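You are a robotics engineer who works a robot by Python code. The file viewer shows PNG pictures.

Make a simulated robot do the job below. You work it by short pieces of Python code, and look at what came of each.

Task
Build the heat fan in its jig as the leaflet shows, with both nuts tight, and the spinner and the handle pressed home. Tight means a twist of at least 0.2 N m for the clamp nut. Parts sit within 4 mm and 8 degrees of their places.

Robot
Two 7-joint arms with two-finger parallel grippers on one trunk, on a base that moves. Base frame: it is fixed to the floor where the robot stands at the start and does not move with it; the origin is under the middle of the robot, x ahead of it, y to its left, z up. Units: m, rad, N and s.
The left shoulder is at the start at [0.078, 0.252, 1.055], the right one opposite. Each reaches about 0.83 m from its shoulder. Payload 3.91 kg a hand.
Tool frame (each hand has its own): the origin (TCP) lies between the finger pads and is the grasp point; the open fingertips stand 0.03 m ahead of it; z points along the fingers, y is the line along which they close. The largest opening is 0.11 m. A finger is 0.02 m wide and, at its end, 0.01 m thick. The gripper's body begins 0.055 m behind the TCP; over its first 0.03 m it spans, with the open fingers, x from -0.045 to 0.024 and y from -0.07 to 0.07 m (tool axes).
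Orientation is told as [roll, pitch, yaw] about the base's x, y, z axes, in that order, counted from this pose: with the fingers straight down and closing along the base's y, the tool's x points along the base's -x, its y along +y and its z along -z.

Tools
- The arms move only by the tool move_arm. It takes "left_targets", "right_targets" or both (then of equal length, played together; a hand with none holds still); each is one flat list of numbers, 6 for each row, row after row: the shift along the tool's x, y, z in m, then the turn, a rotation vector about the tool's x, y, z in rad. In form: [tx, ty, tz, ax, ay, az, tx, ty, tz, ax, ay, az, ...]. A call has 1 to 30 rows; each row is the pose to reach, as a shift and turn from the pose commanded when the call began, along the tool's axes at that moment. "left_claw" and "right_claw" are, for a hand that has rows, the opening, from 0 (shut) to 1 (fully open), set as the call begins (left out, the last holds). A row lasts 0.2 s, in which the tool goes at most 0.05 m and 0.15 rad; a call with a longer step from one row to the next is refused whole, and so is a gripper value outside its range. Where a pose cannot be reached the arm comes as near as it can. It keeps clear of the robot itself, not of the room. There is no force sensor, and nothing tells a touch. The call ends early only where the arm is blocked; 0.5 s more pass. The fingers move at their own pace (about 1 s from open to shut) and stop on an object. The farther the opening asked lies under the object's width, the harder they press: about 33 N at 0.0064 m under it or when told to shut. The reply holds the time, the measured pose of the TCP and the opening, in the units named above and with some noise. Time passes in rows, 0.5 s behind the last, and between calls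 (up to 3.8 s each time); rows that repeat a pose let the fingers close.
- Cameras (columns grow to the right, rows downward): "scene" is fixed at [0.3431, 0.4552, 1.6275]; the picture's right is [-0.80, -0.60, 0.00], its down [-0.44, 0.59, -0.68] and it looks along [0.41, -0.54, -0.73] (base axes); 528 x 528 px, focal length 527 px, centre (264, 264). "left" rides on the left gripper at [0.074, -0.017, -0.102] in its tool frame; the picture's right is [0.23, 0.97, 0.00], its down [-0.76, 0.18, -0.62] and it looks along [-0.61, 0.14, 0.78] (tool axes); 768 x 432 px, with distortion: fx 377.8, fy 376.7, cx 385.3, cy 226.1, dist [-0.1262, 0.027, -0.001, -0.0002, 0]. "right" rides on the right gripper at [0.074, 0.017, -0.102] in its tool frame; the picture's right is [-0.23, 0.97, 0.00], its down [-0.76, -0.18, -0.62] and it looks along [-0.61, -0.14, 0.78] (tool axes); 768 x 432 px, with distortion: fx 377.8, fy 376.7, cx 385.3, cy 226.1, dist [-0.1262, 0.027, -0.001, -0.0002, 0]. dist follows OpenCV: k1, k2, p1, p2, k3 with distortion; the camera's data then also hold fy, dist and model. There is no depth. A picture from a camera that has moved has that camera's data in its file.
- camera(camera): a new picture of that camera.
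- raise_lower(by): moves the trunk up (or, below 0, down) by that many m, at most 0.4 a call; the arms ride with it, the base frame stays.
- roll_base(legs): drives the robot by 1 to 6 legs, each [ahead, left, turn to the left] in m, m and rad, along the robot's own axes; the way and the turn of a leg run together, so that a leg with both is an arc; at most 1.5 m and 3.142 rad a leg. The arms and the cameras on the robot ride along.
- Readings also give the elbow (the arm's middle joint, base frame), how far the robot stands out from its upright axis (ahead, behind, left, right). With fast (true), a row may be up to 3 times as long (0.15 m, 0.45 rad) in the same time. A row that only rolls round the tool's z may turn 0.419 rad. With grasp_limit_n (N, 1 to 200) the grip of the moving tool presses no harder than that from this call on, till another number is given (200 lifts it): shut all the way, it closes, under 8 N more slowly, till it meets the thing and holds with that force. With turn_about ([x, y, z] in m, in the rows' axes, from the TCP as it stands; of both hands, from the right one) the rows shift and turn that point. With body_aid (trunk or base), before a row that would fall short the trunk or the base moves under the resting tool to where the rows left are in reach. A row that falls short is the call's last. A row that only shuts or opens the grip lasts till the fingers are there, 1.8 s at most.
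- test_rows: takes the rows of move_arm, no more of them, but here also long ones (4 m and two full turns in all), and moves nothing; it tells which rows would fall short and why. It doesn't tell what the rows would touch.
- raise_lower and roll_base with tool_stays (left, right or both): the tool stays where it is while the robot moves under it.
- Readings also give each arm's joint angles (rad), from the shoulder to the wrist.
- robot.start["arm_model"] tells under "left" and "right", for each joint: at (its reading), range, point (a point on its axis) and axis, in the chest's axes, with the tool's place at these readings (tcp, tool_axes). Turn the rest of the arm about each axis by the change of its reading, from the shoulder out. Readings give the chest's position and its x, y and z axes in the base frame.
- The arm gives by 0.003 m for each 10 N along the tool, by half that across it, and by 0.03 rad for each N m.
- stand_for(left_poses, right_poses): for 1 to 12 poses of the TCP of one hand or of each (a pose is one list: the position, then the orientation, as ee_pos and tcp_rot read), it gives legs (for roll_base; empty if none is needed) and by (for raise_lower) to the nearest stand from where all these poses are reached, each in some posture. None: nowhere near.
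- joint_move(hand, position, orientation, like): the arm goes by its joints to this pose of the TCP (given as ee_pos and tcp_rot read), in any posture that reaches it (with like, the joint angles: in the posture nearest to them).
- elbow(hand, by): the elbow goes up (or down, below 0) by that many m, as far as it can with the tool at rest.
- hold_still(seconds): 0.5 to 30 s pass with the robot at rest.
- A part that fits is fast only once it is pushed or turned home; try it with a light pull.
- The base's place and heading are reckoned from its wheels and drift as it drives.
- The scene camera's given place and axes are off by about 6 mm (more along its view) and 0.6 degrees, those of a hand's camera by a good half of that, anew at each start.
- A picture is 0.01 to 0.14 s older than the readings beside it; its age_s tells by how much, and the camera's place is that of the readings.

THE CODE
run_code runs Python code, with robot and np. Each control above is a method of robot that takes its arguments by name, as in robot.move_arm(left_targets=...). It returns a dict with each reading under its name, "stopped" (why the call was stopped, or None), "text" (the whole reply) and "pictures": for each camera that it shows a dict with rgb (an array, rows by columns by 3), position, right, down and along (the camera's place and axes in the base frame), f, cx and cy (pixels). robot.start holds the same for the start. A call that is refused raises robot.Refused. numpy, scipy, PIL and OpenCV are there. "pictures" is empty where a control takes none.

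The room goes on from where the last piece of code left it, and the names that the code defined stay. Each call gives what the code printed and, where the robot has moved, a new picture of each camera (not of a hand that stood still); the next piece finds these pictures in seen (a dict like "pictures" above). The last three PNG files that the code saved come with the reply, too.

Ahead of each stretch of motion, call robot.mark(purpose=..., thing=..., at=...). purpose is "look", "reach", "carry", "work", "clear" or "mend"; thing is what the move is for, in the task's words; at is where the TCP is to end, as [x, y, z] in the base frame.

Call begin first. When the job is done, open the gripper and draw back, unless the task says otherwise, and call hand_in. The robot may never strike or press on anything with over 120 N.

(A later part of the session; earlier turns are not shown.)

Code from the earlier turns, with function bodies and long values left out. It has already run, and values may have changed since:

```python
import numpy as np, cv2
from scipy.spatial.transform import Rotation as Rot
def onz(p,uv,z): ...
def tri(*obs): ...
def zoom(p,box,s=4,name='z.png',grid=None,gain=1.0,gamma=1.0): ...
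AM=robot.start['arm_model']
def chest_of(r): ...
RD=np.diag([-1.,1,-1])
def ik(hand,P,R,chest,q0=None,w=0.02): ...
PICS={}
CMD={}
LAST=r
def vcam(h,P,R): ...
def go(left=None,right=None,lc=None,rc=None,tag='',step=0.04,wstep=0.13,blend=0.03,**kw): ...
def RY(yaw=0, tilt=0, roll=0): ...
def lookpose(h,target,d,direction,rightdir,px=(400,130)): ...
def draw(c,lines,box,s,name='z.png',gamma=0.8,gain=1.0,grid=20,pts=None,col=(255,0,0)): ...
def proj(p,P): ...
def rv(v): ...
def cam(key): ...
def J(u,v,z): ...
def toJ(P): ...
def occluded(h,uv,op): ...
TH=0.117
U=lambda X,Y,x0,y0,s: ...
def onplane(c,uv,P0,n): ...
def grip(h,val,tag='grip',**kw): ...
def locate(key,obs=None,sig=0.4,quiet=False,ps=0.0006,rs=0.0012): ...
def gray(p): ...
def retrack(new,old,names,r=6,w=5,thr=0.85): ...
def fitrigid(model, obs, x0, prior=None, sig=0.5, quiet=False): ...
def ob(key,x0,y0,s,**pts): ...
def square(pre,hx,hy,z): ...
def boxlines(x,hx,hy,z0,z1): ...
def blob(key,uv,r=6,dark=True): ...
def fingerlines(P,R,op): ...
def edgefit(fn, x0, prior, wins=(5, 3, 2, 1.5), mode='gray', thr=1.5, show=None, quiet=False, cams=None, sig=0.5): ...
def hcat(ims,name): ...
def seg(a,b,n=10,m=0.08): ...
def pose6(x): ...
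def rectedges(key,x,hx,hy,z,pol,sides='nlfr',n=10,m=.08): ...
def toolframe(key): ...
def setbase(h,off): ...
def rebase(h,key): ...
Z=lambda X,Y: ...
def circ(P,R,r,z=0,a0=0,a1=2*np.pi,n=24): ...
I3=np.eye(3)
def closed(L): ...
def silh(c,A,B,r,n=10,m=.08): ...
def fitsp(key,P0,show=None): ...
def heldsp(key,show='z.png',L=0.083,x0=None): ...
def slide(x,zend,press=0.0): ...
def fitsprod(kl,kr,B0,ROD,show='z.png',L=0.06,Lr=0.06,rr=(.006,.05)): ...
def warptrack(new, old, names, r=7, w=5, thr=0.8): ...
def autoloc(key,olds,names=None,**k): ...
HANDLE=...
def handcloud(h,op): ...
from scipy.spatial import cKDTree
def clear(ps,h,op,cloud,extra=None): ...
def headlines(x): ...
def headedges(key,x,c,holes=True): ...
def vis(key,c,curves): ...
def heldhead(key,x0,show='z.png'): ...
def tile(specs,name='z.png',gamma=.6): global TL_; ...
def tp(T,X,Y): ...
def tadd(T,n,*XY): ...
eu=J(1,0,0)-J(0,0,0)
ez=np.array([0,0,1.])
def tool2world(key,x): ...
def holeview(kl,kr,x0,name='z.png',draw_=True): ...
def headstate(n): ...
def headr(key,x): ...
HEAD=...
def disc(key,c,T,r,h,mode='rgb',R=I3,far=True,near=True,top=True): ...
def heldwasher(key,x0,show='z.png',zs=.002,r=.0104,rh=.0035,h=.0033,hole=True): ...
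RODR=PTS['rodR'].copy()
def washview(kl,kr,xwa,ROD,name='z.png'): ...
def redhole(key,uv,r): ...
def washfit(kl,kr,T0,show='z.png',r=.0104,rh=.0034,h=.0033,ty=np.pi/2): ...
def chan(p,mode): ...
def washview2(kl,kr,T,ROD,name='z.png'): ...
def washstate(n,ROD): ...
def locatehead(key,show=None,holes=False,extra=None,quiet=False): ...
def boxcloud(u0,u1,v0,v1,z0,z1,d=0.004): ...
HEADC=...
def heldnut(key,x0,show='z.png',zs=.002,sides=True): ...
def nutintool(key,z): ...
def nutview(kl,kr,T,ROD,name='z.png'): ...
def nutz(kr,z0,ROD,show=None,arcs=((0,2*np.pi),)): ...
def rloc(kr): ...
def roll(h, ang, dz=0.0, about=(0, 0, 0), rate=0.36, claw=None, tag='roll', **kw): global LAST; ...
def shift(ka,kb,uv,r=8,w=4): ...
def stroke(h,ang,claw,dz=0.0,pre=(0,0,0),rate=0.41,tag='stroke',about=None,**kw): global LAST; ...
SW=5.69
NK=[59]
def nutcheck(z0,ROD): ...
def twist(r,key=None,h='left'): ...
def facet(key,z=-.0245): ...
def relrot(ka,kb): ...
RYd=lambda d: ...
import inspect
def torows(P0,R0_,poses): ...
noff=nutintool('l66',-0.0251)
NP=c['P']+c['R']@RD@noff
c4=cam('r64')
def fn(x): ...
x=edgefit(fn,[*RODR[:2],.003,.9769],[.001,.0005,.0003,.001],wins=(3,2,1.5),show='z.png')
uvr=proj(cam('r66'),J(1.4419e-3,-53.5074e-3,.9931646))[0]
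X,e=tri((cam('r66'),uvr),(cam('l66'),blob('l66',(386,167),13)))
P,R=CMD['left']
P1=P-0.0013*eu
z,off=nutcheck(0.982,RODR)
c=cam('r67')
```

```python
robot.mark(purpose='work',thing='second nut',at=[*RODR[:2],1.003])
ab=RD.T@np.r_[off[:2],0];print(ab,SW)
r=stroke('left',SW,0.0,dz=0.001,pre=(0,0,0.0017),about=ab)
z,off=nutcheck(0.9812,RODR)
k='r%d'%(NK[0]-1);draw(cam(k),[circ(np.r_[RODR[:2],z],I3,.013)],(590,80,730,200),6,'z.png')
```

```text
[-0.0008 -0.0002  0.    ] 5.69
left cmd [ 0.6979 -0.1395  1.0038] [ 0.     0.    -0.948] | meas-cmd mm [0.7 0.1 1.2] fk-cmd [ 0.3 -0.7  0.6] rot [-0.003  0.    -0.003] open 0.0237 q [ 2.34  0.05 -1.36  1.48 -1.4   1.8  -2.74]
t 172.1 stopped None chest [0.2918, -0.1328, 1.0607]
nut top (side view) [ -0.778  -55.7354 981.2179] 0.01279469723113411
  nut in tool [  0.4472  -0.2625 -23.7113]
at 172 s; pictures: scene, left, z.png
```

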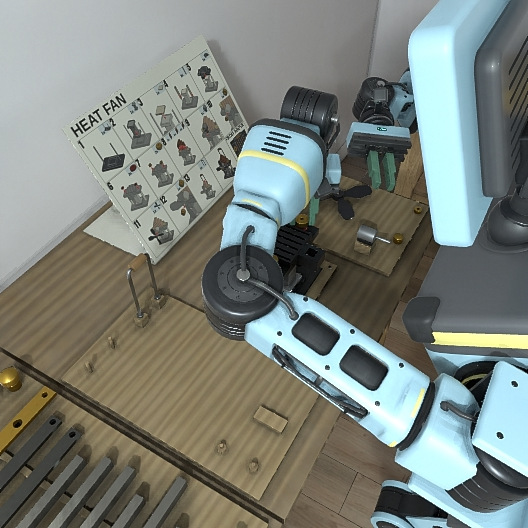

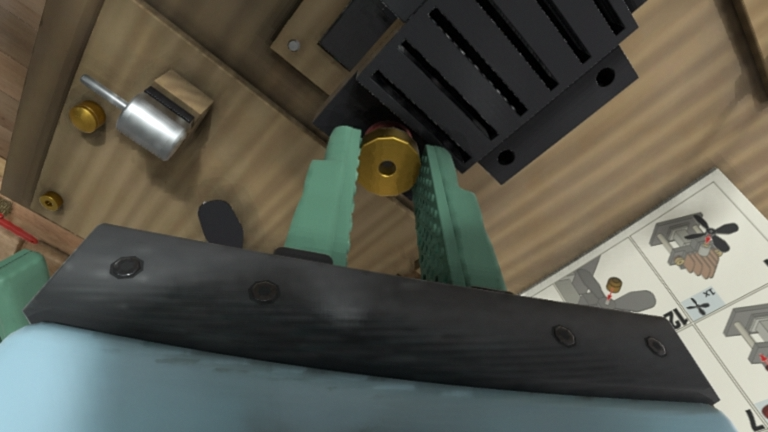

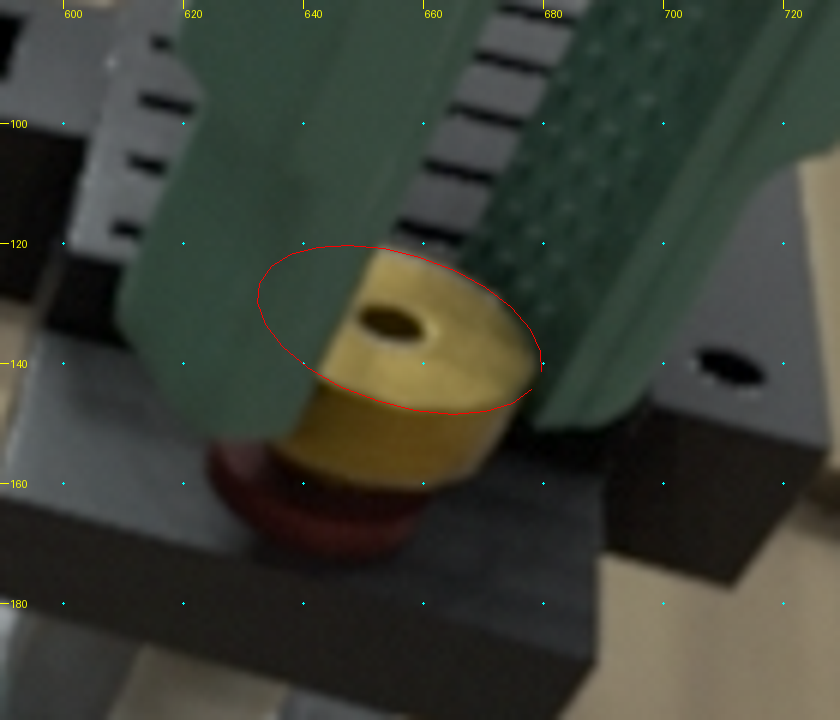

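```python
r=stroke('left',-SW,0.34,pre=(-0.0004,-0.0002,0))
r=stroke('left',SW,0.0,dz=0.0005)
z,off=nutcheck(0.9803,RODR)
if abs(z-0.9803)<0.0006:
    r=stroke('left',-SW,0.34)
    r=stroke('left',SW,0.0,dz=0.0005)
    z,off=nutcheck(0.9794,RODR)
k='r%d'%(NK[0]-1);draw(cam(k),[circ(np.r_[RODR[:2],z],I3,.013)],(590,80,730,200),6,'z.png')
```

```text
left cmd [ 0.6979 -0.14    1.0038] [ 0.     0.    -1.541] | meas-cmd mm [-0.4 -0.3 -1.2] fk-cmd [ 0.3 -1.3 -1.7] rot [-0.002 -0.     0.005] open 0.0373 q [ 2.84 -0.02 -2.02  1.48 -0.79  1.28  2.7 ]
t 175.9 stopped None chest [0.2914, -0.1326, 1.0645]
left cmd [ 0.6979 -0.14    1.0033] [ 0.     0.    -0.948] | meas-cmd mm [ 0.4 -0.3 -0.8] fk-cmd [ 1.3 -0.1 -0.2] rot [-0.003  0.002 -0.007] open 0.0234 q [ 2.32  0.05 -1.38  1.48 -1.4   1.78 -2.74]
t 180.0 stopped None chest [0.2915, -0.1328, 1.068]
nut top (side view) [ -0.662  -55.7402 980.6094] 0.012789475028645097
  nut in tool [  0.2264  -0.198  -22.119 ]
left cmd [ 0.6979 -0.14    1.0033] [ 0.     0.    -1.541] | meas-cmd mm [-0.5  0.1 -1.6] fk-cmd [-0.6  1.  -1. ] rot [-0.002 -0.002  0.003] open 0.0373 q [ 2.79  0.01 -1.94  1.49 -0.87  1.33  2.75]
t 183.7 stopped None chest [0.2912, -0.1316, 1.063]
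left cmd [ 0.6979 -0.14    1.0028] [ 0.     0.    -0.948] | meas-cmd mm [ 0.1 -0.1 -2. ] fk-cmd [-0.8 -0.4 -0.9] rot [-0.002  0.005  0.004] open 0.0235 q [ 2.31  0.04 -1.37  1.48 -1.41  1.79 -2.74]
t 187.5 stopped None chest [0.2899, -0.1323, 1.0674]
nut top (side view) [ -0.4793 -55.7649 979.8278] 0.012782413664823895
  nut in tool [  0.3737  -0.2089 -22.057 ]
at 188 s; pictures: scene, left, z.png
```

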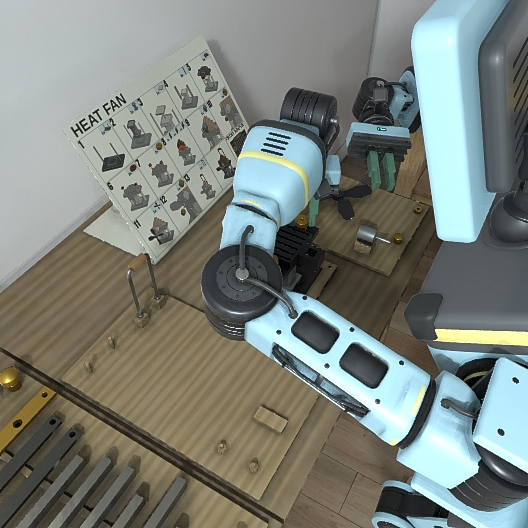

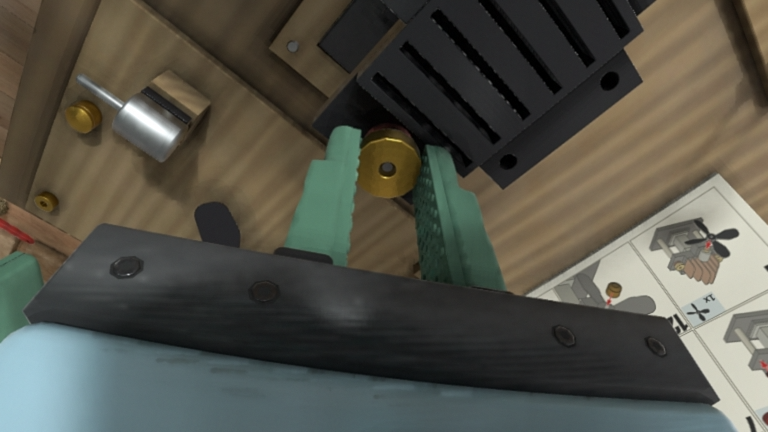

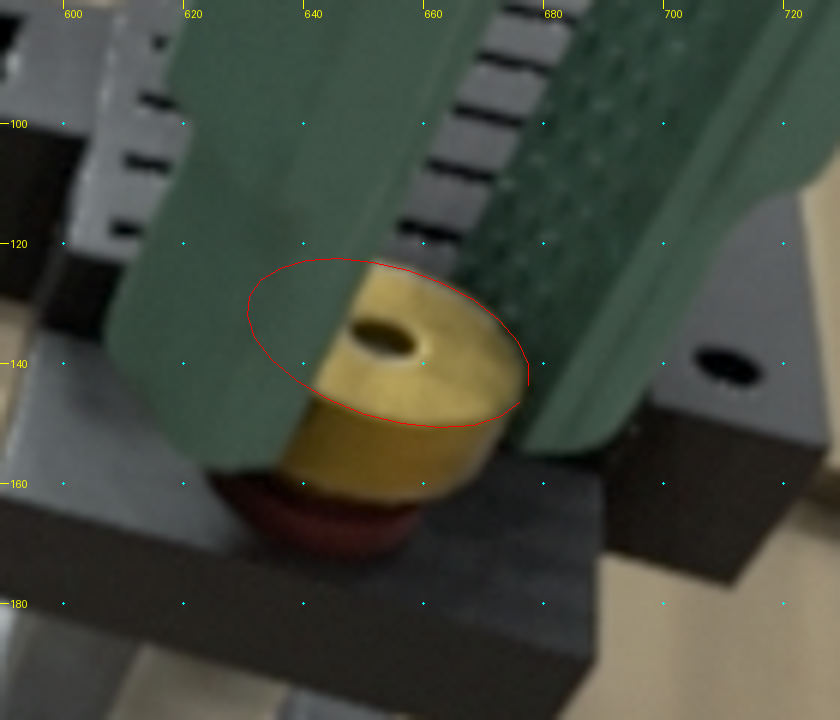

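```python
r=stroke('left',-SW,0.34,dz=-0.0005)
r=stroke('left',SW,0.0,dz=0.0005)
z,off=nutcheck(0.9789,RODR)
if abs(z-0.9789)<0.0006:
    r=stroke('left',-SW,0.34,dz=-0.0003)
    r=stroke('left',SW,0.0,dz=0.0003,grasp_limit_n=200)
    z,off=nutcheck(0.9782,RODR)
k='r%d'%(NK[0]-1);draw(cam(k),[circ(np.r_[RODR[:2],z],I3,.013)],(590,80,730,200),6,'z.png')
```

```text
left cmd [ 0.6979 -0.14    1.0033] [ 0.     0.    -1.541] | meas-cmd mm [-0.7 -0.1 -0.4] fk-cmd [ 0.4  0.4 -1.9] rot [-0.003 -0.002  0.005] open 0.0375 q [ 2.78  0.01 -1.92  1.48 -0.89  1.35  2.76]
t 191.2 stopped None chest [0.2921, -0.1318, 1.0629]
left cmd [ 0.6979 -0.14    1.0028] [ 0.     0.    -0.948] | meas-cmd mm [ 0.6 -1.2 -1.3] fk-cmd [ 0.  -0.5 -1.8] rot [-0.006  0.002 -0.004] open 0.0233 q [ 2.34  0.05 -1.37  1.48 -1.4   1.79 -2.74]
t 195.3 stopped None chest [0.2915, -0.133, 1.06]
nut top (side view) [ -0.6828 -55.7487 978.3807] 0.012684102288519263
  nut in tool [  0.2369  -0.1458 -23.2566]
left cmd [ 0.6979 -0.14    1.0031] [ 0.     0.    -1.541] | meas-cmd mm [-0.6  0.7 -0.9] fk-cmd [-0.6  0.1 -1.4] rot [-0.003  0.001 -0.002] open 0.0374 q [ 2.85 -0.02 -2.02  1.48 -0.78  1.28  2.69]
t 199.0 stopped None chest [0.2906, -0.133, 1.0638]
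left cmd [ 0.6979 -0.14    1.0028] [ 0.     0.    -0.948] | meas-cmd mm [-0.6  0.9 -0.7] fk-cmd [ 1.   0.8 -0.9] rot [-0.002 -0.002  0.006] open 0.0248 q [ 2.32  0.05 -1.38  1.49 -1.41  1.78 -2.73]
t 202.7 stopped None chest [0.2919, -0.1324, 1.0672]
nut top (side view) [ -0.7065 -55.7595 978.5436] 0.012878488622053144
  nut in tool [  0.9058  -0.1636 -23.6759]
at 203 s; pictures: scene, z.png
```

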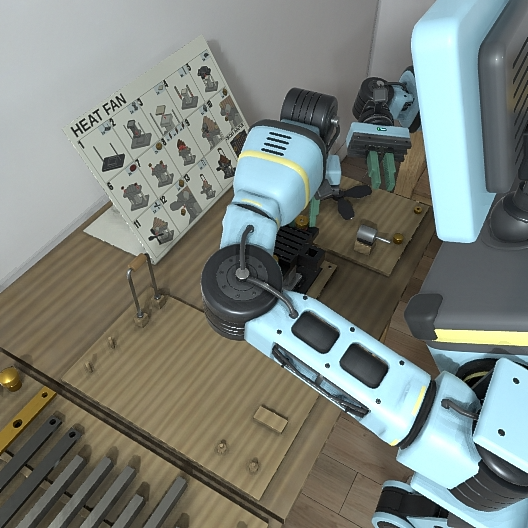

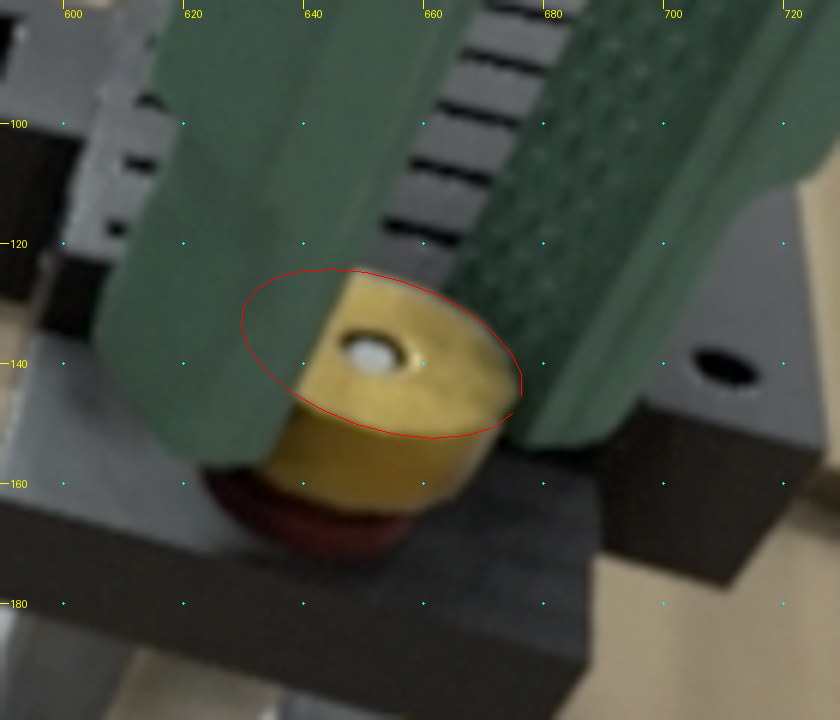

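```python
n=NK[0]-1;print(n)
ims=[zoom(PICS[k],(340,110,440,210),4,None,gamma=.7) for k in ('l%d'%(n-2),'l%d'%(n-1),'l%d'%n,'l63')]
hcat(ims,'z.png')
ims=[zoom(PICS[k],(610,110,700,180),5,None,gamma=.7) for k in ('r%d'%(n-2),'r%d'%(n-1),'r%d'%n)]
hcat(ims,'y.png')
```

```text
72
Traceback (most recent call last):
  File "code110", line 2, in <module>
    ims=[zoom(PICS[k],(340,110,440,210),4,None,gamma=.7) for k in ('l%d'%(n-2),'l%d'%(n-1),'l%d'%n,'l63')]
              ~~~~^^^
KeyError: 'l63'
at 203 s; pictures: none, as the robot has not moved
```

```python
print(list(PICS)[-45:])
lk=[k for k in PICS if k[0]=='l'];prev=lk[lk.index('l64')-1]
ims=[zoom(PICS[k],(340,110,440,210),4,None,gamma=.7) for k in ('l70','l71','l72',prev)]
hcat(ims,'z.png')
ims=[zoom(PICS[k],(610,110,700,180),5,None,gamma=.7) for k in ('r70','r71','r72')]
hcat(ims,'y.png')
```

```text
['r55', 'l56', 'r56', 'l57', 'r57', 'l58', 'r58', 'l59', 'r59', 'la', 'ra', 'l60', 'r60', 'lb', 'rb', 'l61', 'r61', 'lc', 'rc', 'l62', 'r62', 'ld', 'rd', 'le', 'lf', 'lg', 's9', 'l64', 'r64', 's10', 'l65', 'l66', 'r66', 'l67', 'r67', 'l68', 'r68', 'l69', 'r69', 'l70', 'r70', 'l71', 'r71', 'l72', 'r72']
at 203 s; pictures: z.png, y.png
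```

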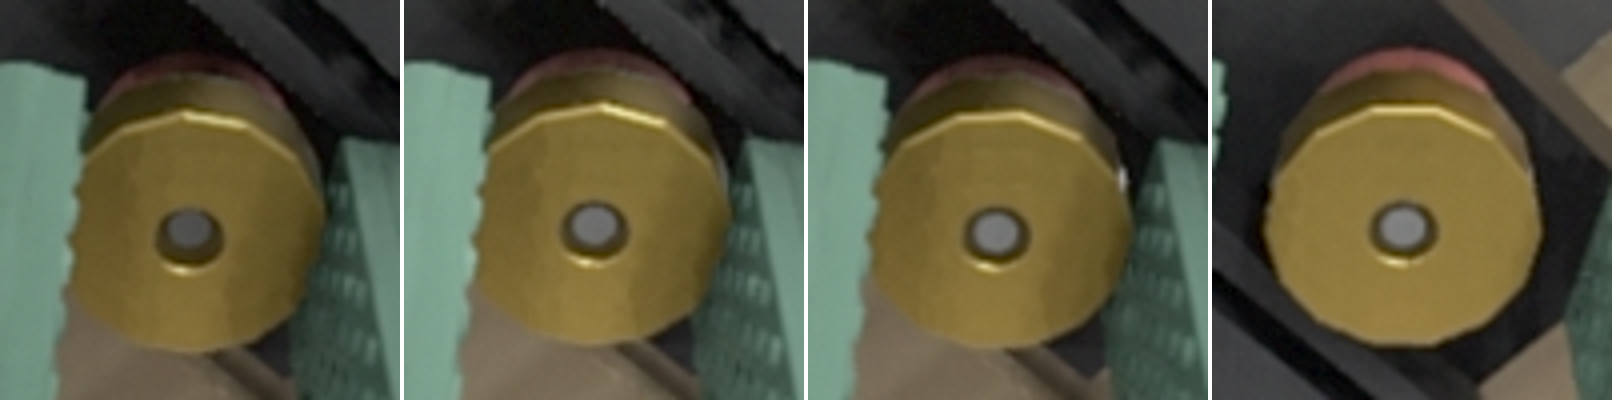

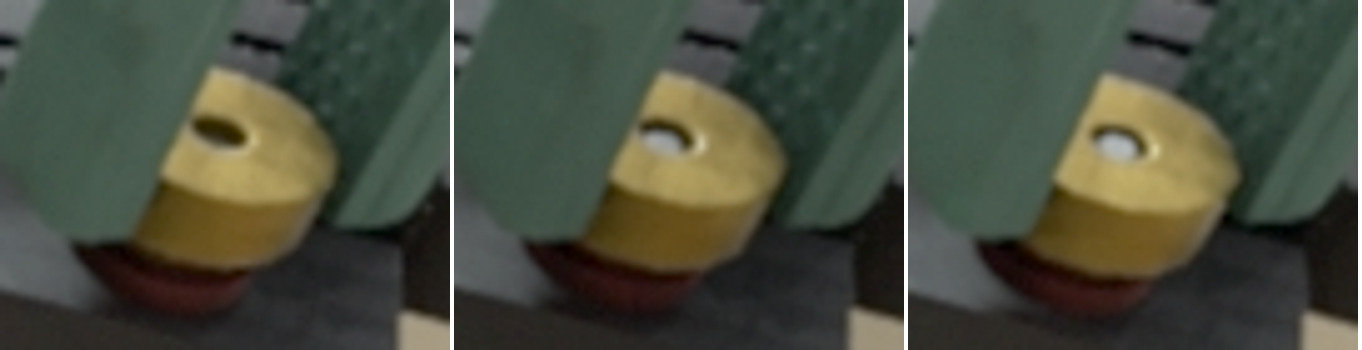

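```python
zoom(PICS['s10'],(225,120,325,220),10,'z.png',grid=10,gamma=.7)
hcat([zoom(PICS['l66'],(490,190,630,310),6,None,grid=10,gamma=.7),zoom(PICS['l67'],(490,190,630,310),6,None,grid=10,gamma=.7)],'y.png')
zoom(PICS['r1'],(0,0,768,432),2,'x.png',grid=40,gamma=.7)
```

```text
at 203 s; pictures: z.png, y.png, x.png
```

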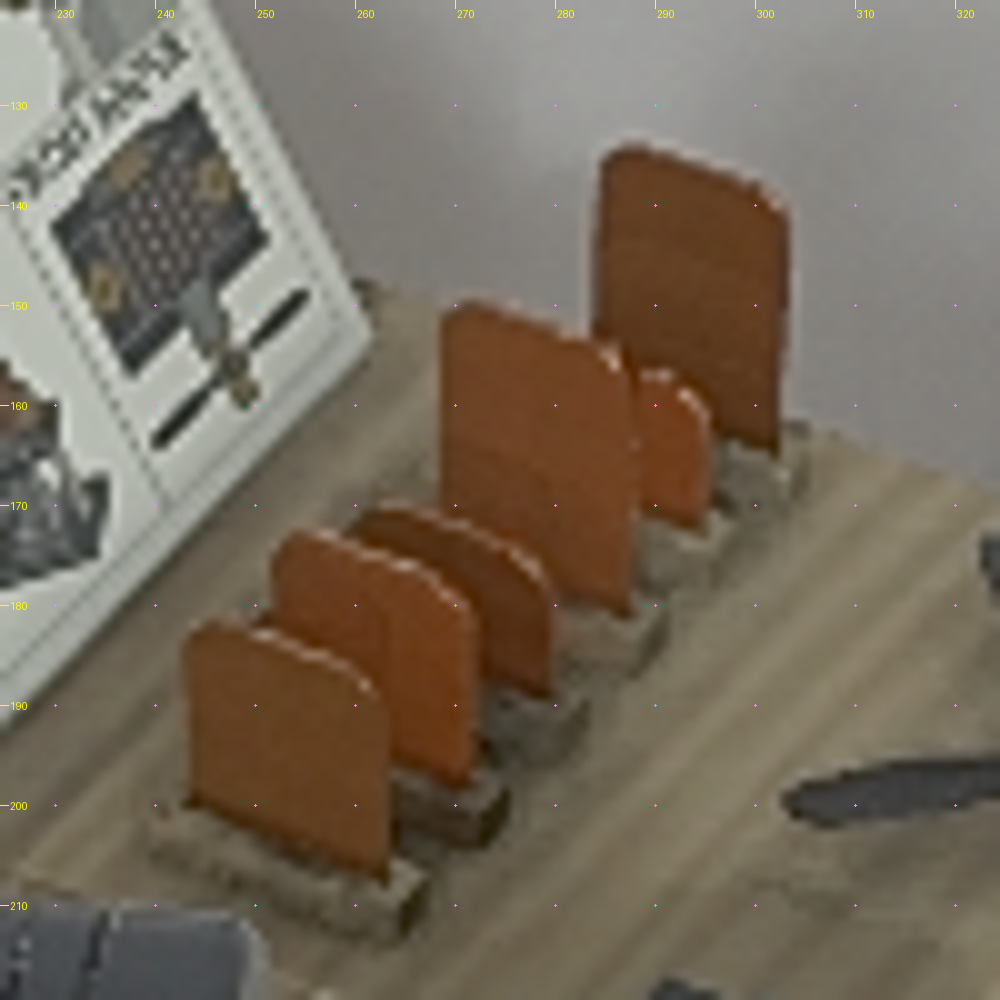

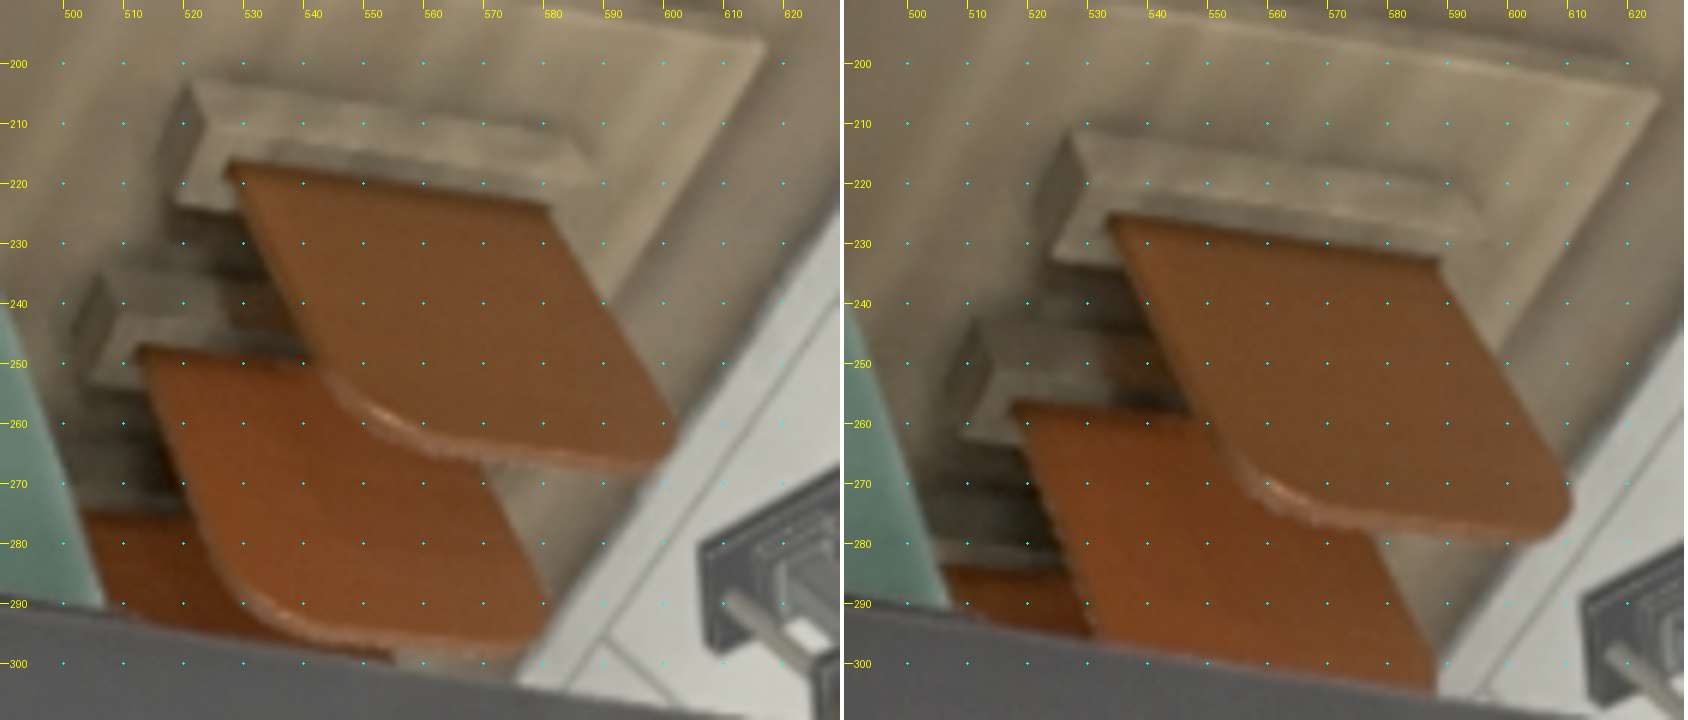

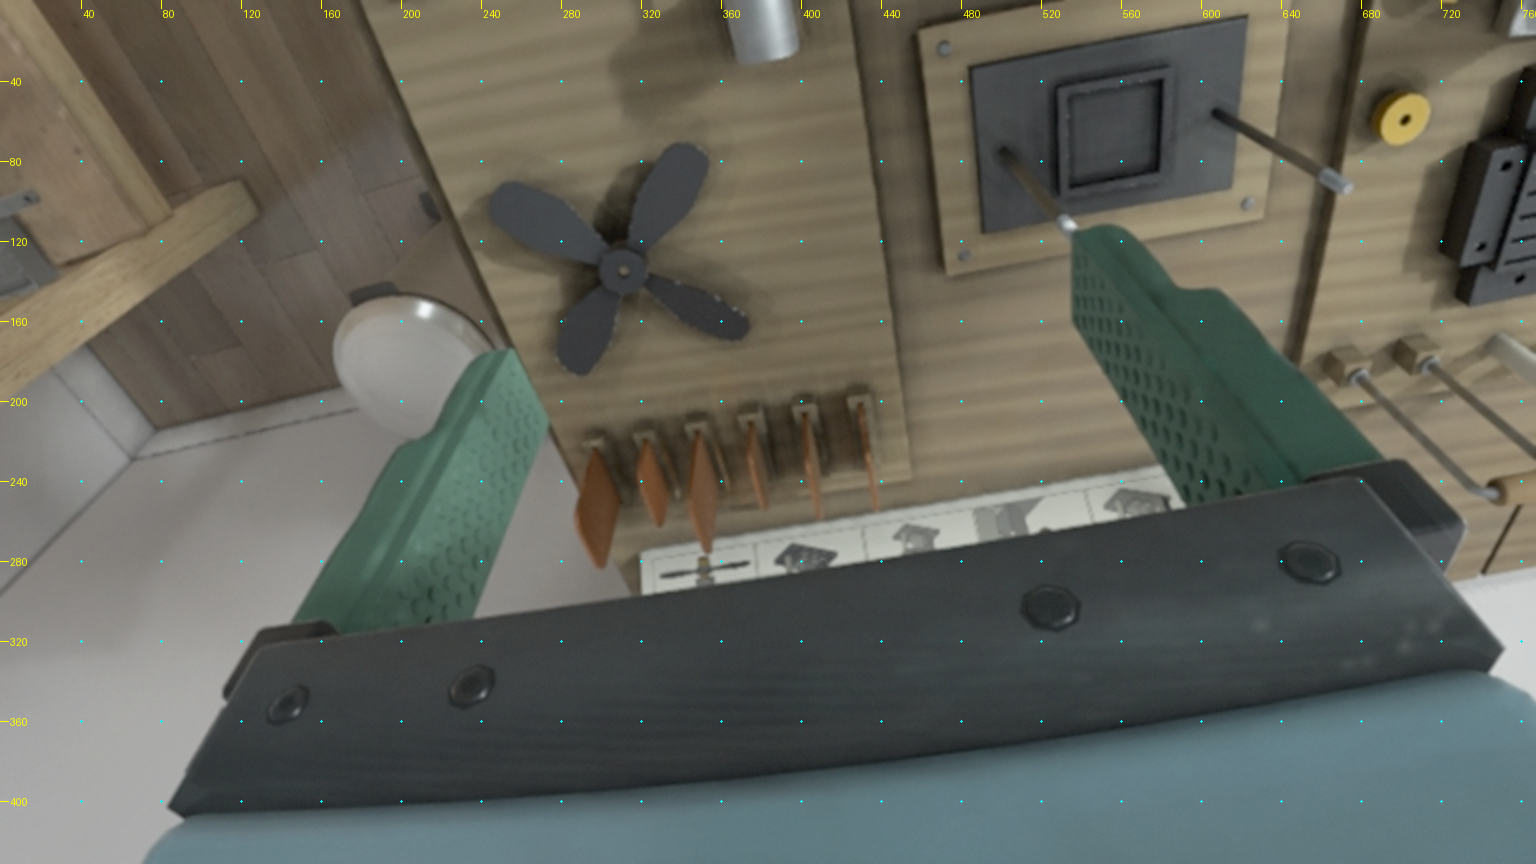

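```python
cs=cam('s10');c6=cam('l66');c1=cam('r1')
# fin1 near bottom corner (at holder top), far bottom corner
A,e=tri((cs,U(388,878,225,120,10)),(c6,U(228,162,490,190,6)),(c1,(429,201.5)));print(toJ(A),e)
B,e=tri((cs,U(190,802,225,120,10)),(c6,U(549,206,490,190,6)));print(toJ(B),e)
for X,Y in ((388,878),(470,785),(548,695),(627,612),(703,527),(778,452)): print(toJ(onz(cs,U(X,Y,225,120,10),A[2])).round(4))
for uv in ((429,201.5),(402.5,206),(375,210),(348.5,215),(323,219.5),(297.5,224)): print(toJ(onz(c1,uv,A[2])).round(4))
zoom(PICS['r1'],(275,185,455,295),8,'x.png',grid=10,gamma=.7)
```

```text
[ 0.1369 -0.1549  0.8698] [0.0012, 0.0016, 0.0005]
[ 0.1798 -0.1463  0.8801] [0.0001, 0.0001]
[ 0.1367 -0.1565  0.8698]
[ 0.1364 -0.1918  0.8698]
[ 0.1364 -0.227   0.8698]
[ 0.135  -0.2615  0.8698]
[ 0.1346 -0.2974  0.8698]
[ 0.1325 -0.3311  0.8698]
[ 0.137  -0.1554  0.8698]
[ 0.1365 -0.1892  0.8698]
[ 0.1349 -0.2245  0.8698]
[ 0.1351 -0.2598  0.8698]
[ 0.1348 -0.2944  0.8698]
[ 0.1344 -0.33    0.8698]
at 203 s; pictures: x.png
```

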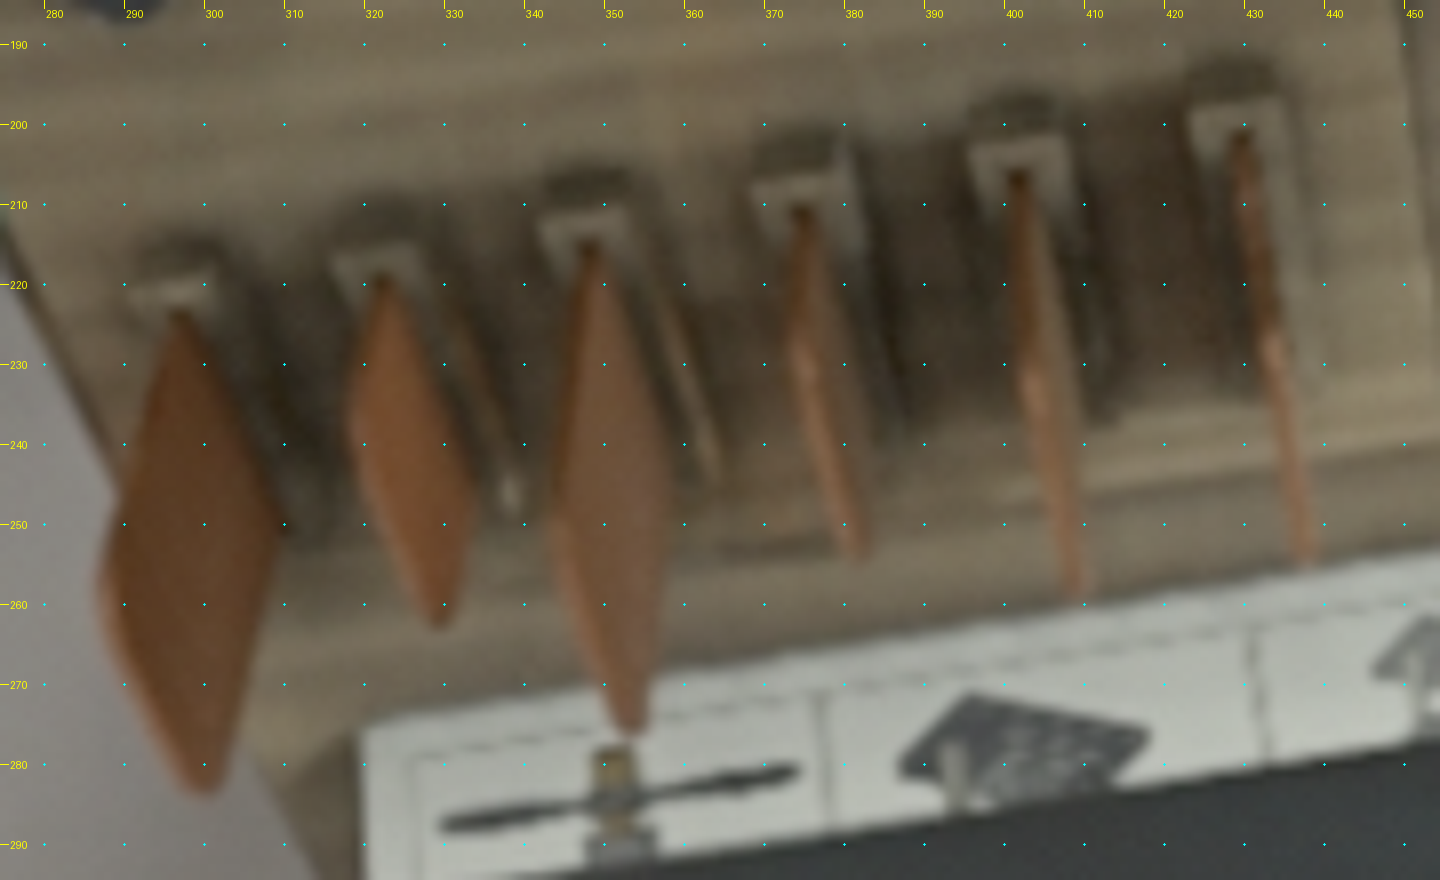

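```python
def finprof(w,H,rad=.012,z0=0.0,n=6):
    a=np.linspace(0,np.pi/2,n)
    L=np.c_[-w/2+rad-rad*np.cos(a),H-rad+rad*np.sin(a)];Rr=L[::-1]*[-1,1]
    return np.r_[[[-w/2,z0]],L,Rr,[[w/2,z0]]]
def finline(P,R,w,H,side=0,t=.0024,z0=0.0,rad=.012):
    q=finprof(w,H,rad,z0);return P+np.c_[q[:,0],np.full(len(q),side*t/2),q[:,1]]@R.T
RJ=Rot.from_euler('z',TH).as_matrix()
HH=[.064,.064,.052,.078,.052,.078]
FP=[J(.161-.0004*k,-.1555-.035*k,.8603) for k in range(6)]
L=[finline(FP[k],RJ,.05,HH[k],1,z0=.0095) for k in range(6)]
hcat([draw(cs,L,(235,125,315,215),9,None,grid=None),draw(c6,L[:3],(490,190,630,310),6,None,grid=None)],'z.png')
draw(c1,L,(275,185,455,295),8,'x.png',grid=None)
```

```text
at 203 s; pictures: z.png, x.png
```

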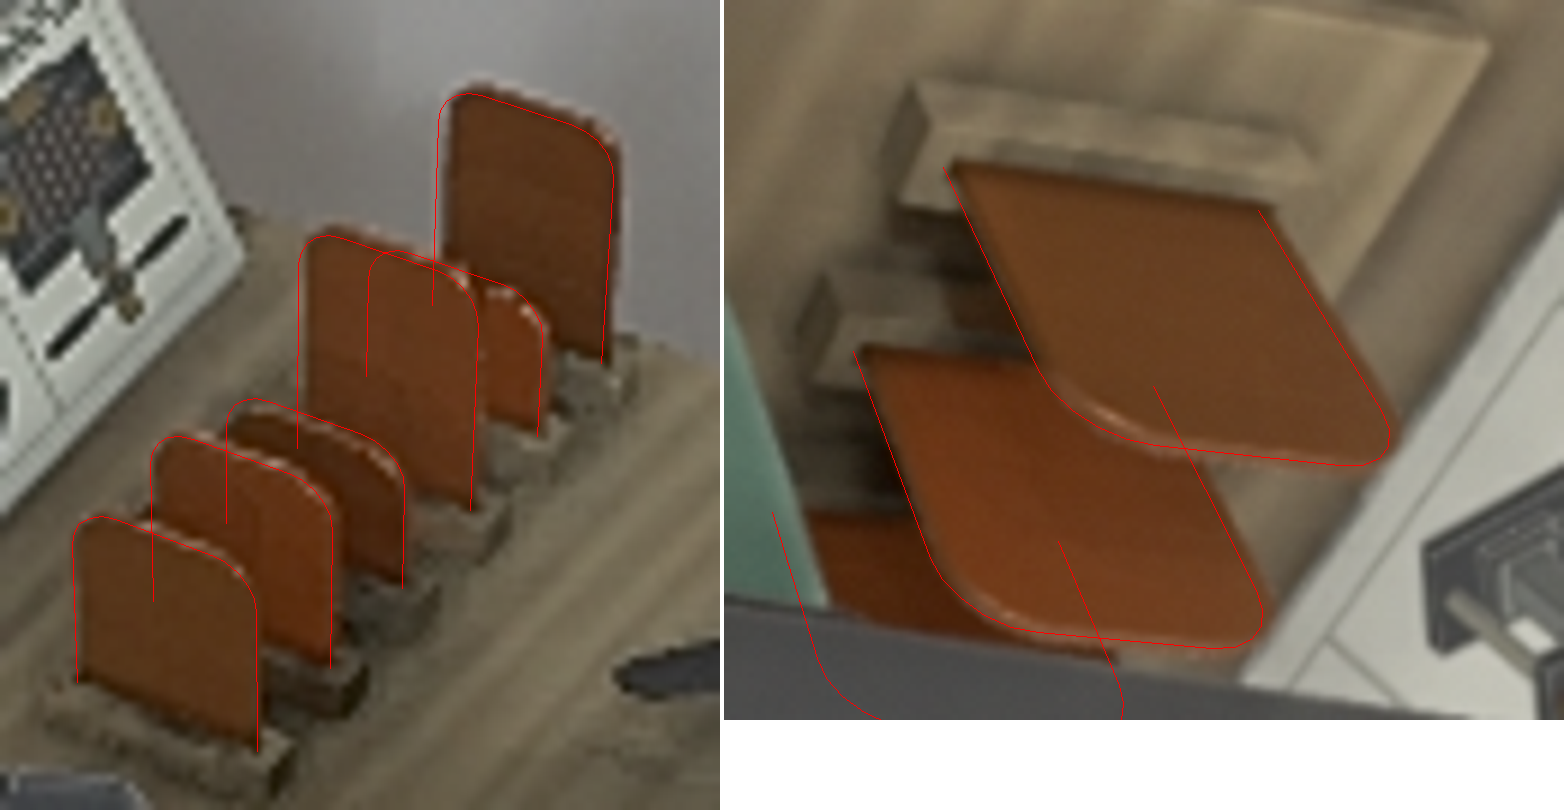

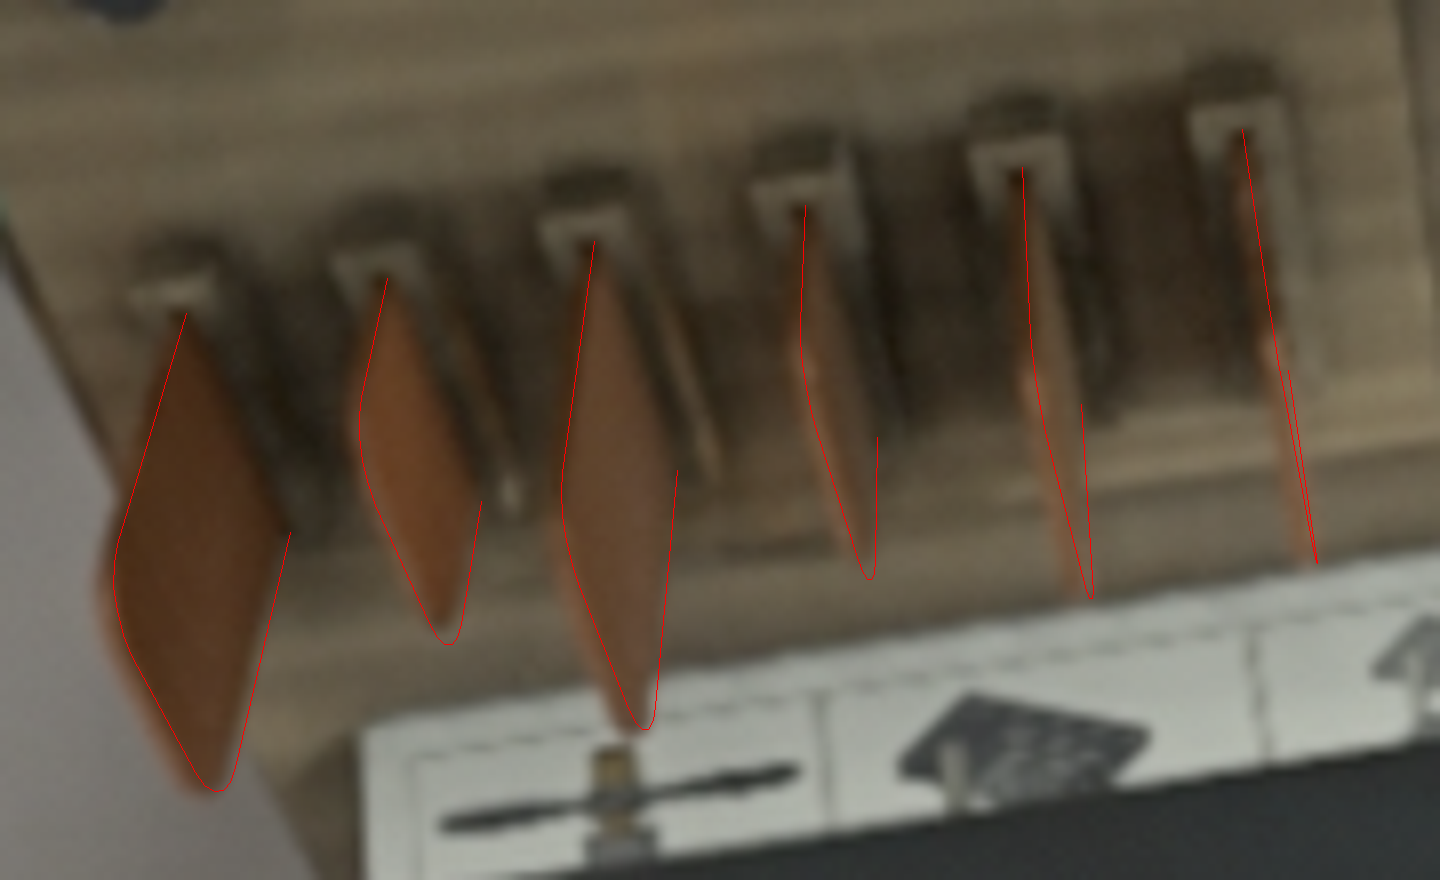

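```python
ch=chest_of(LAST);qL=np.array(LAST['left_joint angles']);qR=np.array(LAST['right_joint angles'])
print(AM['left']['range']);print(LAST['text'])
POI=np.array([J(u,v,z) for u in(-.057,-.025,.025) for v in(-.035,0,.035) for z in(.970,.99)]+[J(-.11,0,.99)])
# right hand volumes while it works at the head
RV=np.concatenate([J(0,v,z)+handcloud('right',.01)@RY(0).T for v in(-.035,0,.035) for z in(1.03,1.06,1.09)]+[J(-.048,0,z)+handcloud('right',.04)@RY(0).T for z in(1.0,1.04)])
TR=cKDTree(RV);TO=cKDTree(np.r_[HEADC,HANDLE,boxcloud(-.2,.25,-.1,.5,.85,.861,.02)])
res=[]
rng=np.random.default_rng(0)
for it in range(2500):
    cp=J(rng.uniform(-.13,-.06),rng.uniform(.17,.26),rng.uniform(1.04,1.11));tg=J(-.025,0,.975);d=tg-cp;dist=np.linalg.norm(d)
    a=rng.uniform(-1.2,1.2);rd=np.cross(d/dist,ez);rd/=np.linalg.norm(rd);rd=rv(d/dist*a)@rd
    px=(rng.uniform(120,650),rng.uniform(50,170))
    P,R=lookpose('left',tg,dist,d,rd,px)
    vc=vcam('left',P,R);uv=proj(vc,POI)
    if occluded('left',uv,.037).any() or uv[:,1].min()<15 or uv[:,0].min()<30 or uv[:,0].max()>738: continue
    hc=P+handcloud('left',.037)@R.T;c1_=TR.query(hc)[0].min();c2_=TO.query(hc)[0].min()
    if c1_<.045 or c2_<.04: continue
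    res.append((dist,np.linalg.norm(Rot.from_matrix(R@CMD['left'][1].T).as_rotvec()),P,R,c1_,c2_,px,cp))
print(len(res));res.sort(key=lambda r:r[0]+0.05*r[1]);good=[]
for r_ in res[:40]:
    q,e1,e2,mg,el=ik('left',r_[2],r_[3],ch,qL)
    if e1<1e-3 and mg>.12:
        good.append(r_);print(round(r_[0],3),round(r_[1],2),'TCP',toJ(r_[2]).round(3),'dir',(RJ.T@r_[3][:,2]).round(2),'cam',toJ(r_[7]).round(3),np.round(r_[6]),round(r_[4],3),round(r_[5],3),q.round(2),el.round(2))
```

```text
[[-1.15192, 2.96706], [-0.40143, 2.56563], [-2.56563, 2.56563], [0.03491, 2.51327], [-2.86234, 2.86234], [-2.00713, 2.00713], [-3.00197, 3.00197]]
time_s: 202.7
left_ee_pos: [0.6973, -0.1391, 1.0021]
left_tcp_rot: [0.0, -0.003, -0.942]
left_opening: 0.0248
left_joint angles: [2.318, 0.051, -1.375, 1.489, -1.408, 1.784, -2.728]
left_elbow: [0.6026, 0.1454, 1.1215]
right_ee_pos: [0.6267, -0.2912, 1.0206]
right_tcp_rot: [0.59, 1.325, -0.341]
right_opening: 0.0151
right_joint angles: [1.894, 1.199, -1.269, 1.979, -0.288, 1.34, -1.555]
right_elbow: [0.519, -0.6612, 1.0293]
left joints allow a turn about the tool's z of: [0.175, -6.109]
trunk travel left (down, up): [-0.316, 0.199]
robot x, y, heading: [0.2315, -0.1391, 0.12]
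stands out: [0.525, 0.313, 0.314, 0.624]
chest position: [0.2919, -0.1324, 1.0672]
chest axes: [[0.8363, 0.1012, -0.5388], [-0.1201, 0.9928, 0.0], [0.5349, 0.0647, 0.8424]]
231
0.235 2.3 TCP [-0.097  0.12   0.97 ] dir [-0.24 -0.97 -0.1 ] cam [-0.085  0.215  1.05 ] [209. 106.] 0.055 0.047 [ 1.8   1.17 -1.41  2.19 -0.29  0.8  -1.96] [0.39 0.43 1.01]
0.253 2.13 TCP [-0.1    0.147  0.988] dir [-0.42 -0.88 -0.24] cam [-0.072  0.225  1.081] [162. 116.] 0.067 0.071 [ 1.98  1.15 -1.46  2.09 -0.34  1.1  -1.82] [0.41 0.43 1.03]
0.258 2.09 TCP [-0.088  0.146  0.982] dir [-0.38 -0.91 -0.16] cam [-0.072  0.237  1.065] [204. 135.] 0.067 0.056 [ 1.86  1.14 -1.37  2.06 -0.31  1.07 -2.02] [0.4  0.43 1.02]
0.247 2.32 TCP [-0.114  0.12   0.972] dir [-0.14 -0.98 -0.1 ] cam [-0.117  0.216  1.051] [208. 119.] 0.064 0.046 [ 1.78  1.26 -1.41  2.32 -0.3   0.66 -2.02] [0.37 0.44 1.02]
0.24 2.49 TCP [-0.124  0.121  0.967] dir [-0.16 -0.98 -0.1 ] cam [-0.107  0.214  1.047] [171.  67.] 0.071 0.054 [ 1.86  1.27 -1.52  2.34 -0.24  0.65 -1.83] [0.36 0.44 1.02]
0.256 2.2 TCP [-0.099  0.144  0.984] dir [-0.3  -0.93 -0.21] cam [-0.084  0.228  1.074] [195. 104.] 0.069 0.065 [ 1.95  1.21 -1.46  2.16 -0.35  0.95 -1.86] [0.39 0.44 1.03]
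0.262 2.09 TCP [-0.092  0.143  0.977] dir [-0.29 -0.95 -0.13] cam [-0.092  0.24   1.054] [228. 139.] 0.069 0.045 [ 1.74  1.19 -1.29  2.13 -0.33  0.95 -2.14] [0.38 0.43 1.01]
0.241 2.53 TCP [-0.081  0.119  0.995] dir [ 0.04 -0.98 -0.19] cam [-0.091  0.205  1.084] [300.  86.] 0.047 0.041 [ 2.01  1.27 -1.51  2.34 -0.46  0.48 -1.57] [0.37 0.44 1.04]
0.24 2.57 TCP [-0.093  0.126  0.974] dir [-0.16 -0.99  0.01] cam [-0.07   0.226  1.043] [236.  82.] 0.058 0.045 [ 1.79  1.21 -1.46  2.21 -0.1   0.74 -1.9 ] [0.38 0.44 1.01]
0.265 2.09 TCP [-0.088  0.157  0.988] dir [-0.4  -0.89 -0.21] cam [-0.068  0.24   1.077] [193. 119.] 0.071 0.068 [ 1.94  1.16 -1.42  2.05 -0.33  1.12 -1.93] [0.4  0.43 1.03]
0.249 2.42 TCP [-0.095  0.134  0.982] dir [-0.15 -0.98 -0.16] cam [-0.087  0.222  1.069] [234.  78.] 0.063 0.054 [ 1.94  1.26 -1.49  2.25 -0.31  0.73 -1.77] [0.37 0.44 1.03]
0.264 2.13 TCP [-0.075  0.147  1.01 ] dir [-0.19 -0.92 -0.35] cam [-0.08   0.221  1.109] [264.  96.] 0.051 0.065 [ 2.06  1.2  -1.41  2.15 -0.51  0.93 -1.71] [0.39 0.43 1.05]
0.261 2.22 TCP [-0.106  0.153  0.964] dir [-0.35 -0.93 -0.13] cam [-0.084  0.244  1.047] [164.  91.] 0.089 0.044 [ 1.86  1.22 -1.47  2.13 -0.27  1.01 -2.  ] [0.38 0.44 1.02]
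0.248 2.49 TCP [-0.109  0.121  1.007] dir [-0.12 -0.96 -0.23] cam [-0.096  0.203  1.099] [218.  96.] 0.046 0.068 [ 2.07  1.26 -1.51  2.34 -0.42  0.67 -1.45] [0.37 0.44 1.05]
0.248 2.49 TCP [-0.121  0.123  0.975] dir [-0.17 -0.98  0.02] cam [-0.104  0.225  1.044] [187. 108.] 0.068 0.049 [ 1.75  1.26 -1.45  2.3  -0.11  0.71 -2.02] [0.36 0.44 1.01]
0.247 2.54 TCP [-0.094  0.126  0.978] dir [ 0.03 -0.99 -0.12] cam [-0.103  0.218  1.061] [276.  73.] 0.058 0.046 [ 1.88  1.31 -1.48  2.36 -0.3   0.49 -1.82] [0.35 0.44 1.03]
0.273 2.08 TCP [-0.084  0.161  0.991] dir [-0.27 -0.92 -0.27] cam [-0.084  0.244  1.083] [229. 101.] 0.072 0.071 [ 1.97  1.23 -1.41  2.12 -0.4   1.01 -1.94] [0.38 0.44 1.04]
0.294 1.66 TCP [-0.083  0.179  1.006] dir [-0.37 -0.81 -0.45] cam [-0.095  0.256  1.102] [217. 150.] 0.078 0.093 [ 1.99  1.16 -1.29  2.05 -0.54  1.26 -2.1 ] [0.4  0.43 1.04]
0.25 2.56 TCP [-0.097  0.126  0.985] dir [ 0.04 -0.99 -0.13] cam [-0.105  0.217  1.068] [277.  79.] 0.058 0.05 [ 1.91  1.32 -1.5   2.38 -0.32  0.47 -1.76] [0.35 0.45 1.03]
0.281 1.93 TCP [-0.109  0.162  0.997] dir [-0.31 -0.88 -0.36] cam [-0.113  0.24   1.093] [192. 140.] 0.076 0.082 [ 2.02  1.25 -1.41  2.19 -0.47  1.04 -1.95] [0.37 0.44 1.05]
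0.268 2.21 TCP [-0.116  0.144  0.999] dir [-0.16 -0.93 -0.34] cam [-0.121  0.218  1.098] [205. 102.] 0.065 0.081 [ 2.07  1.31 -1.47  2.33 -0.52  0.8  -1.66] [0.36 0.44 1.05]
0.25 2.57 TCP [-0.102  0.137  0.971] dir [-0.17 -0.99  0.  ] cam [-0.077  0.236  1.041] [220.  67.] 0.071 0.045 [ 1.82  1.26 -1.5   2.23 -0.09  0.77 -1.9 ] [0.37 0.44 1.02]
0.277 2.06 TCP [-0.089  0.165  0.998] dir [-0.42 -0.88 -0.21] cam [-0.068  0.25   1.086] [196. 134.] 0.071 0.077 [ 1.96  1.16 -1.41  2.03 -0.31  1.17 -1.96] [0.4  0.43 1.03]
0.289 1.82 TCP [-0.086  0.181  1.008] dir [-0.46 -0.79 -0.4 ] cam [-0.074  0.251  1.109] [180. 135.] 0.078 0.094 [ 2.07  1.14 -1.4   1.99 -0.45  1.32 -1.94] [0.41 0.43 1.05]
0.27 2.21 TCP [-0.136  0.135  1.006] dir [-0.24 -0.93 -0.27] cam [-0.129  0.215  1.1  ] [166. 144.] 0.069 0.092 [ 2.05  1.29 -1.47  2.35 -0.41  0.82 -1.7 ] [0.36 0.44 1.05]
0.252 2.57 TCP [-0.086  0.133  0.986] dir [-0.05 -1.   -0.07] cam [-0.08   0.229  1.065] [277.  84.] 0.062 0.048 [ 1.88  1.28 -1.48  2.28 -0.19  0.63 -1.82] [0.36 0.44 1.03]
0.288 1.88 TCP [-0.088  0.176  0.989] dir [-0.35 -0.88 -0.32] cam [-0.09   0.259  1.082] [206. 127.] 0.085 0.07 [ 1.94  1.21 -1.35  2.07 -0.44  1.15 -2.08] [0.38 0.44 1.03]
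0.259 2.46 TCP [-0.125  0.138  0.99 ] dir [-0.24 -0.97 -0.07] cam [-0.098  0.231  1.068] [166. 100.] 0.07 0.077 [ 1.93  1.29 -1.52  2.29 -0.17  0.81 -1.81] [0.36 0.44 1.03]
0.25 2.65 TCP [-0.095  0.131  0.981] dir [-0.12 -0.99  0.09] cam [-0.071  0.236  1.042] [242.  96.] 0.062 0.04 [ 1.76  1.24 -1.46  2.23  0.02  0.73 -1.95] [0.37 0.44 1.01]
at 203 s; pictures: none, as the robot has not moved
```

```python
res=[]
for it in range(9000):
    cp=J(rng.uniform(-.16,-.06),rng.uniform(.10,.22),rng.uniform(1.04,1.11));tg=J(-.025,0,.975);d=tg-cp;dist=np.linalg.norm(d)
    a=rng.uniform(-2.2,2.2);rd=np.cross(d/dist,ez);rd/=np.linalg.norm(rd);rd=rv(d/dist*a)@rd
    px=(rng.uniform(90,680),rng.uniform(50,200))
    P,R=lookpose('left',tg,dist,d,rd,px)
    if R[2,2]>-.45: continue
    vc=vcam('left',P,R);uv=proj(vc,POI)
    if uv[:,1].min()<10 or uv[:,0].min()<20 or uv[:,0].max()>748 or occluded('left',uv,.037).any(): continue
    hc=P+handcloud('left',.037)@R.T;c1_=TR.query(hc)[0].min();c2_=TO.query(hc)[0].min()
    if c1_<.04 or c2_<.04: continue
    res.append((dist,np.linalg.norm(Rot.from_matrix(R@CMD['left'][1].T).as_rotvec()),P,R,c1_,c2_,px,cp))
print(len(res));res.sort(key=lambda r:r[0]+0.02*r[1]);good=[]
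for r_ in res[:60]:
    q,e1,e2,mg,el=ik('left',r_[2],r_[3],ch,qL)
    if e1<1e-3 and mg>.12:
        good.append(r_);print(len(good)-1,round(r_[0],3),round(r_[1],2),'TCP',toJ(r_[2]).round(3),'dir',(RJ.T@r_[3][:,2]).round(2),'cam',toJ(r_[7]).round(3),np.round(r_[6]),round(r_[4],3),round(r_[5],3),q.round(2),el.round(2))
```

```text
20
at 203 s; pictures: none, as the robot has not moved
```

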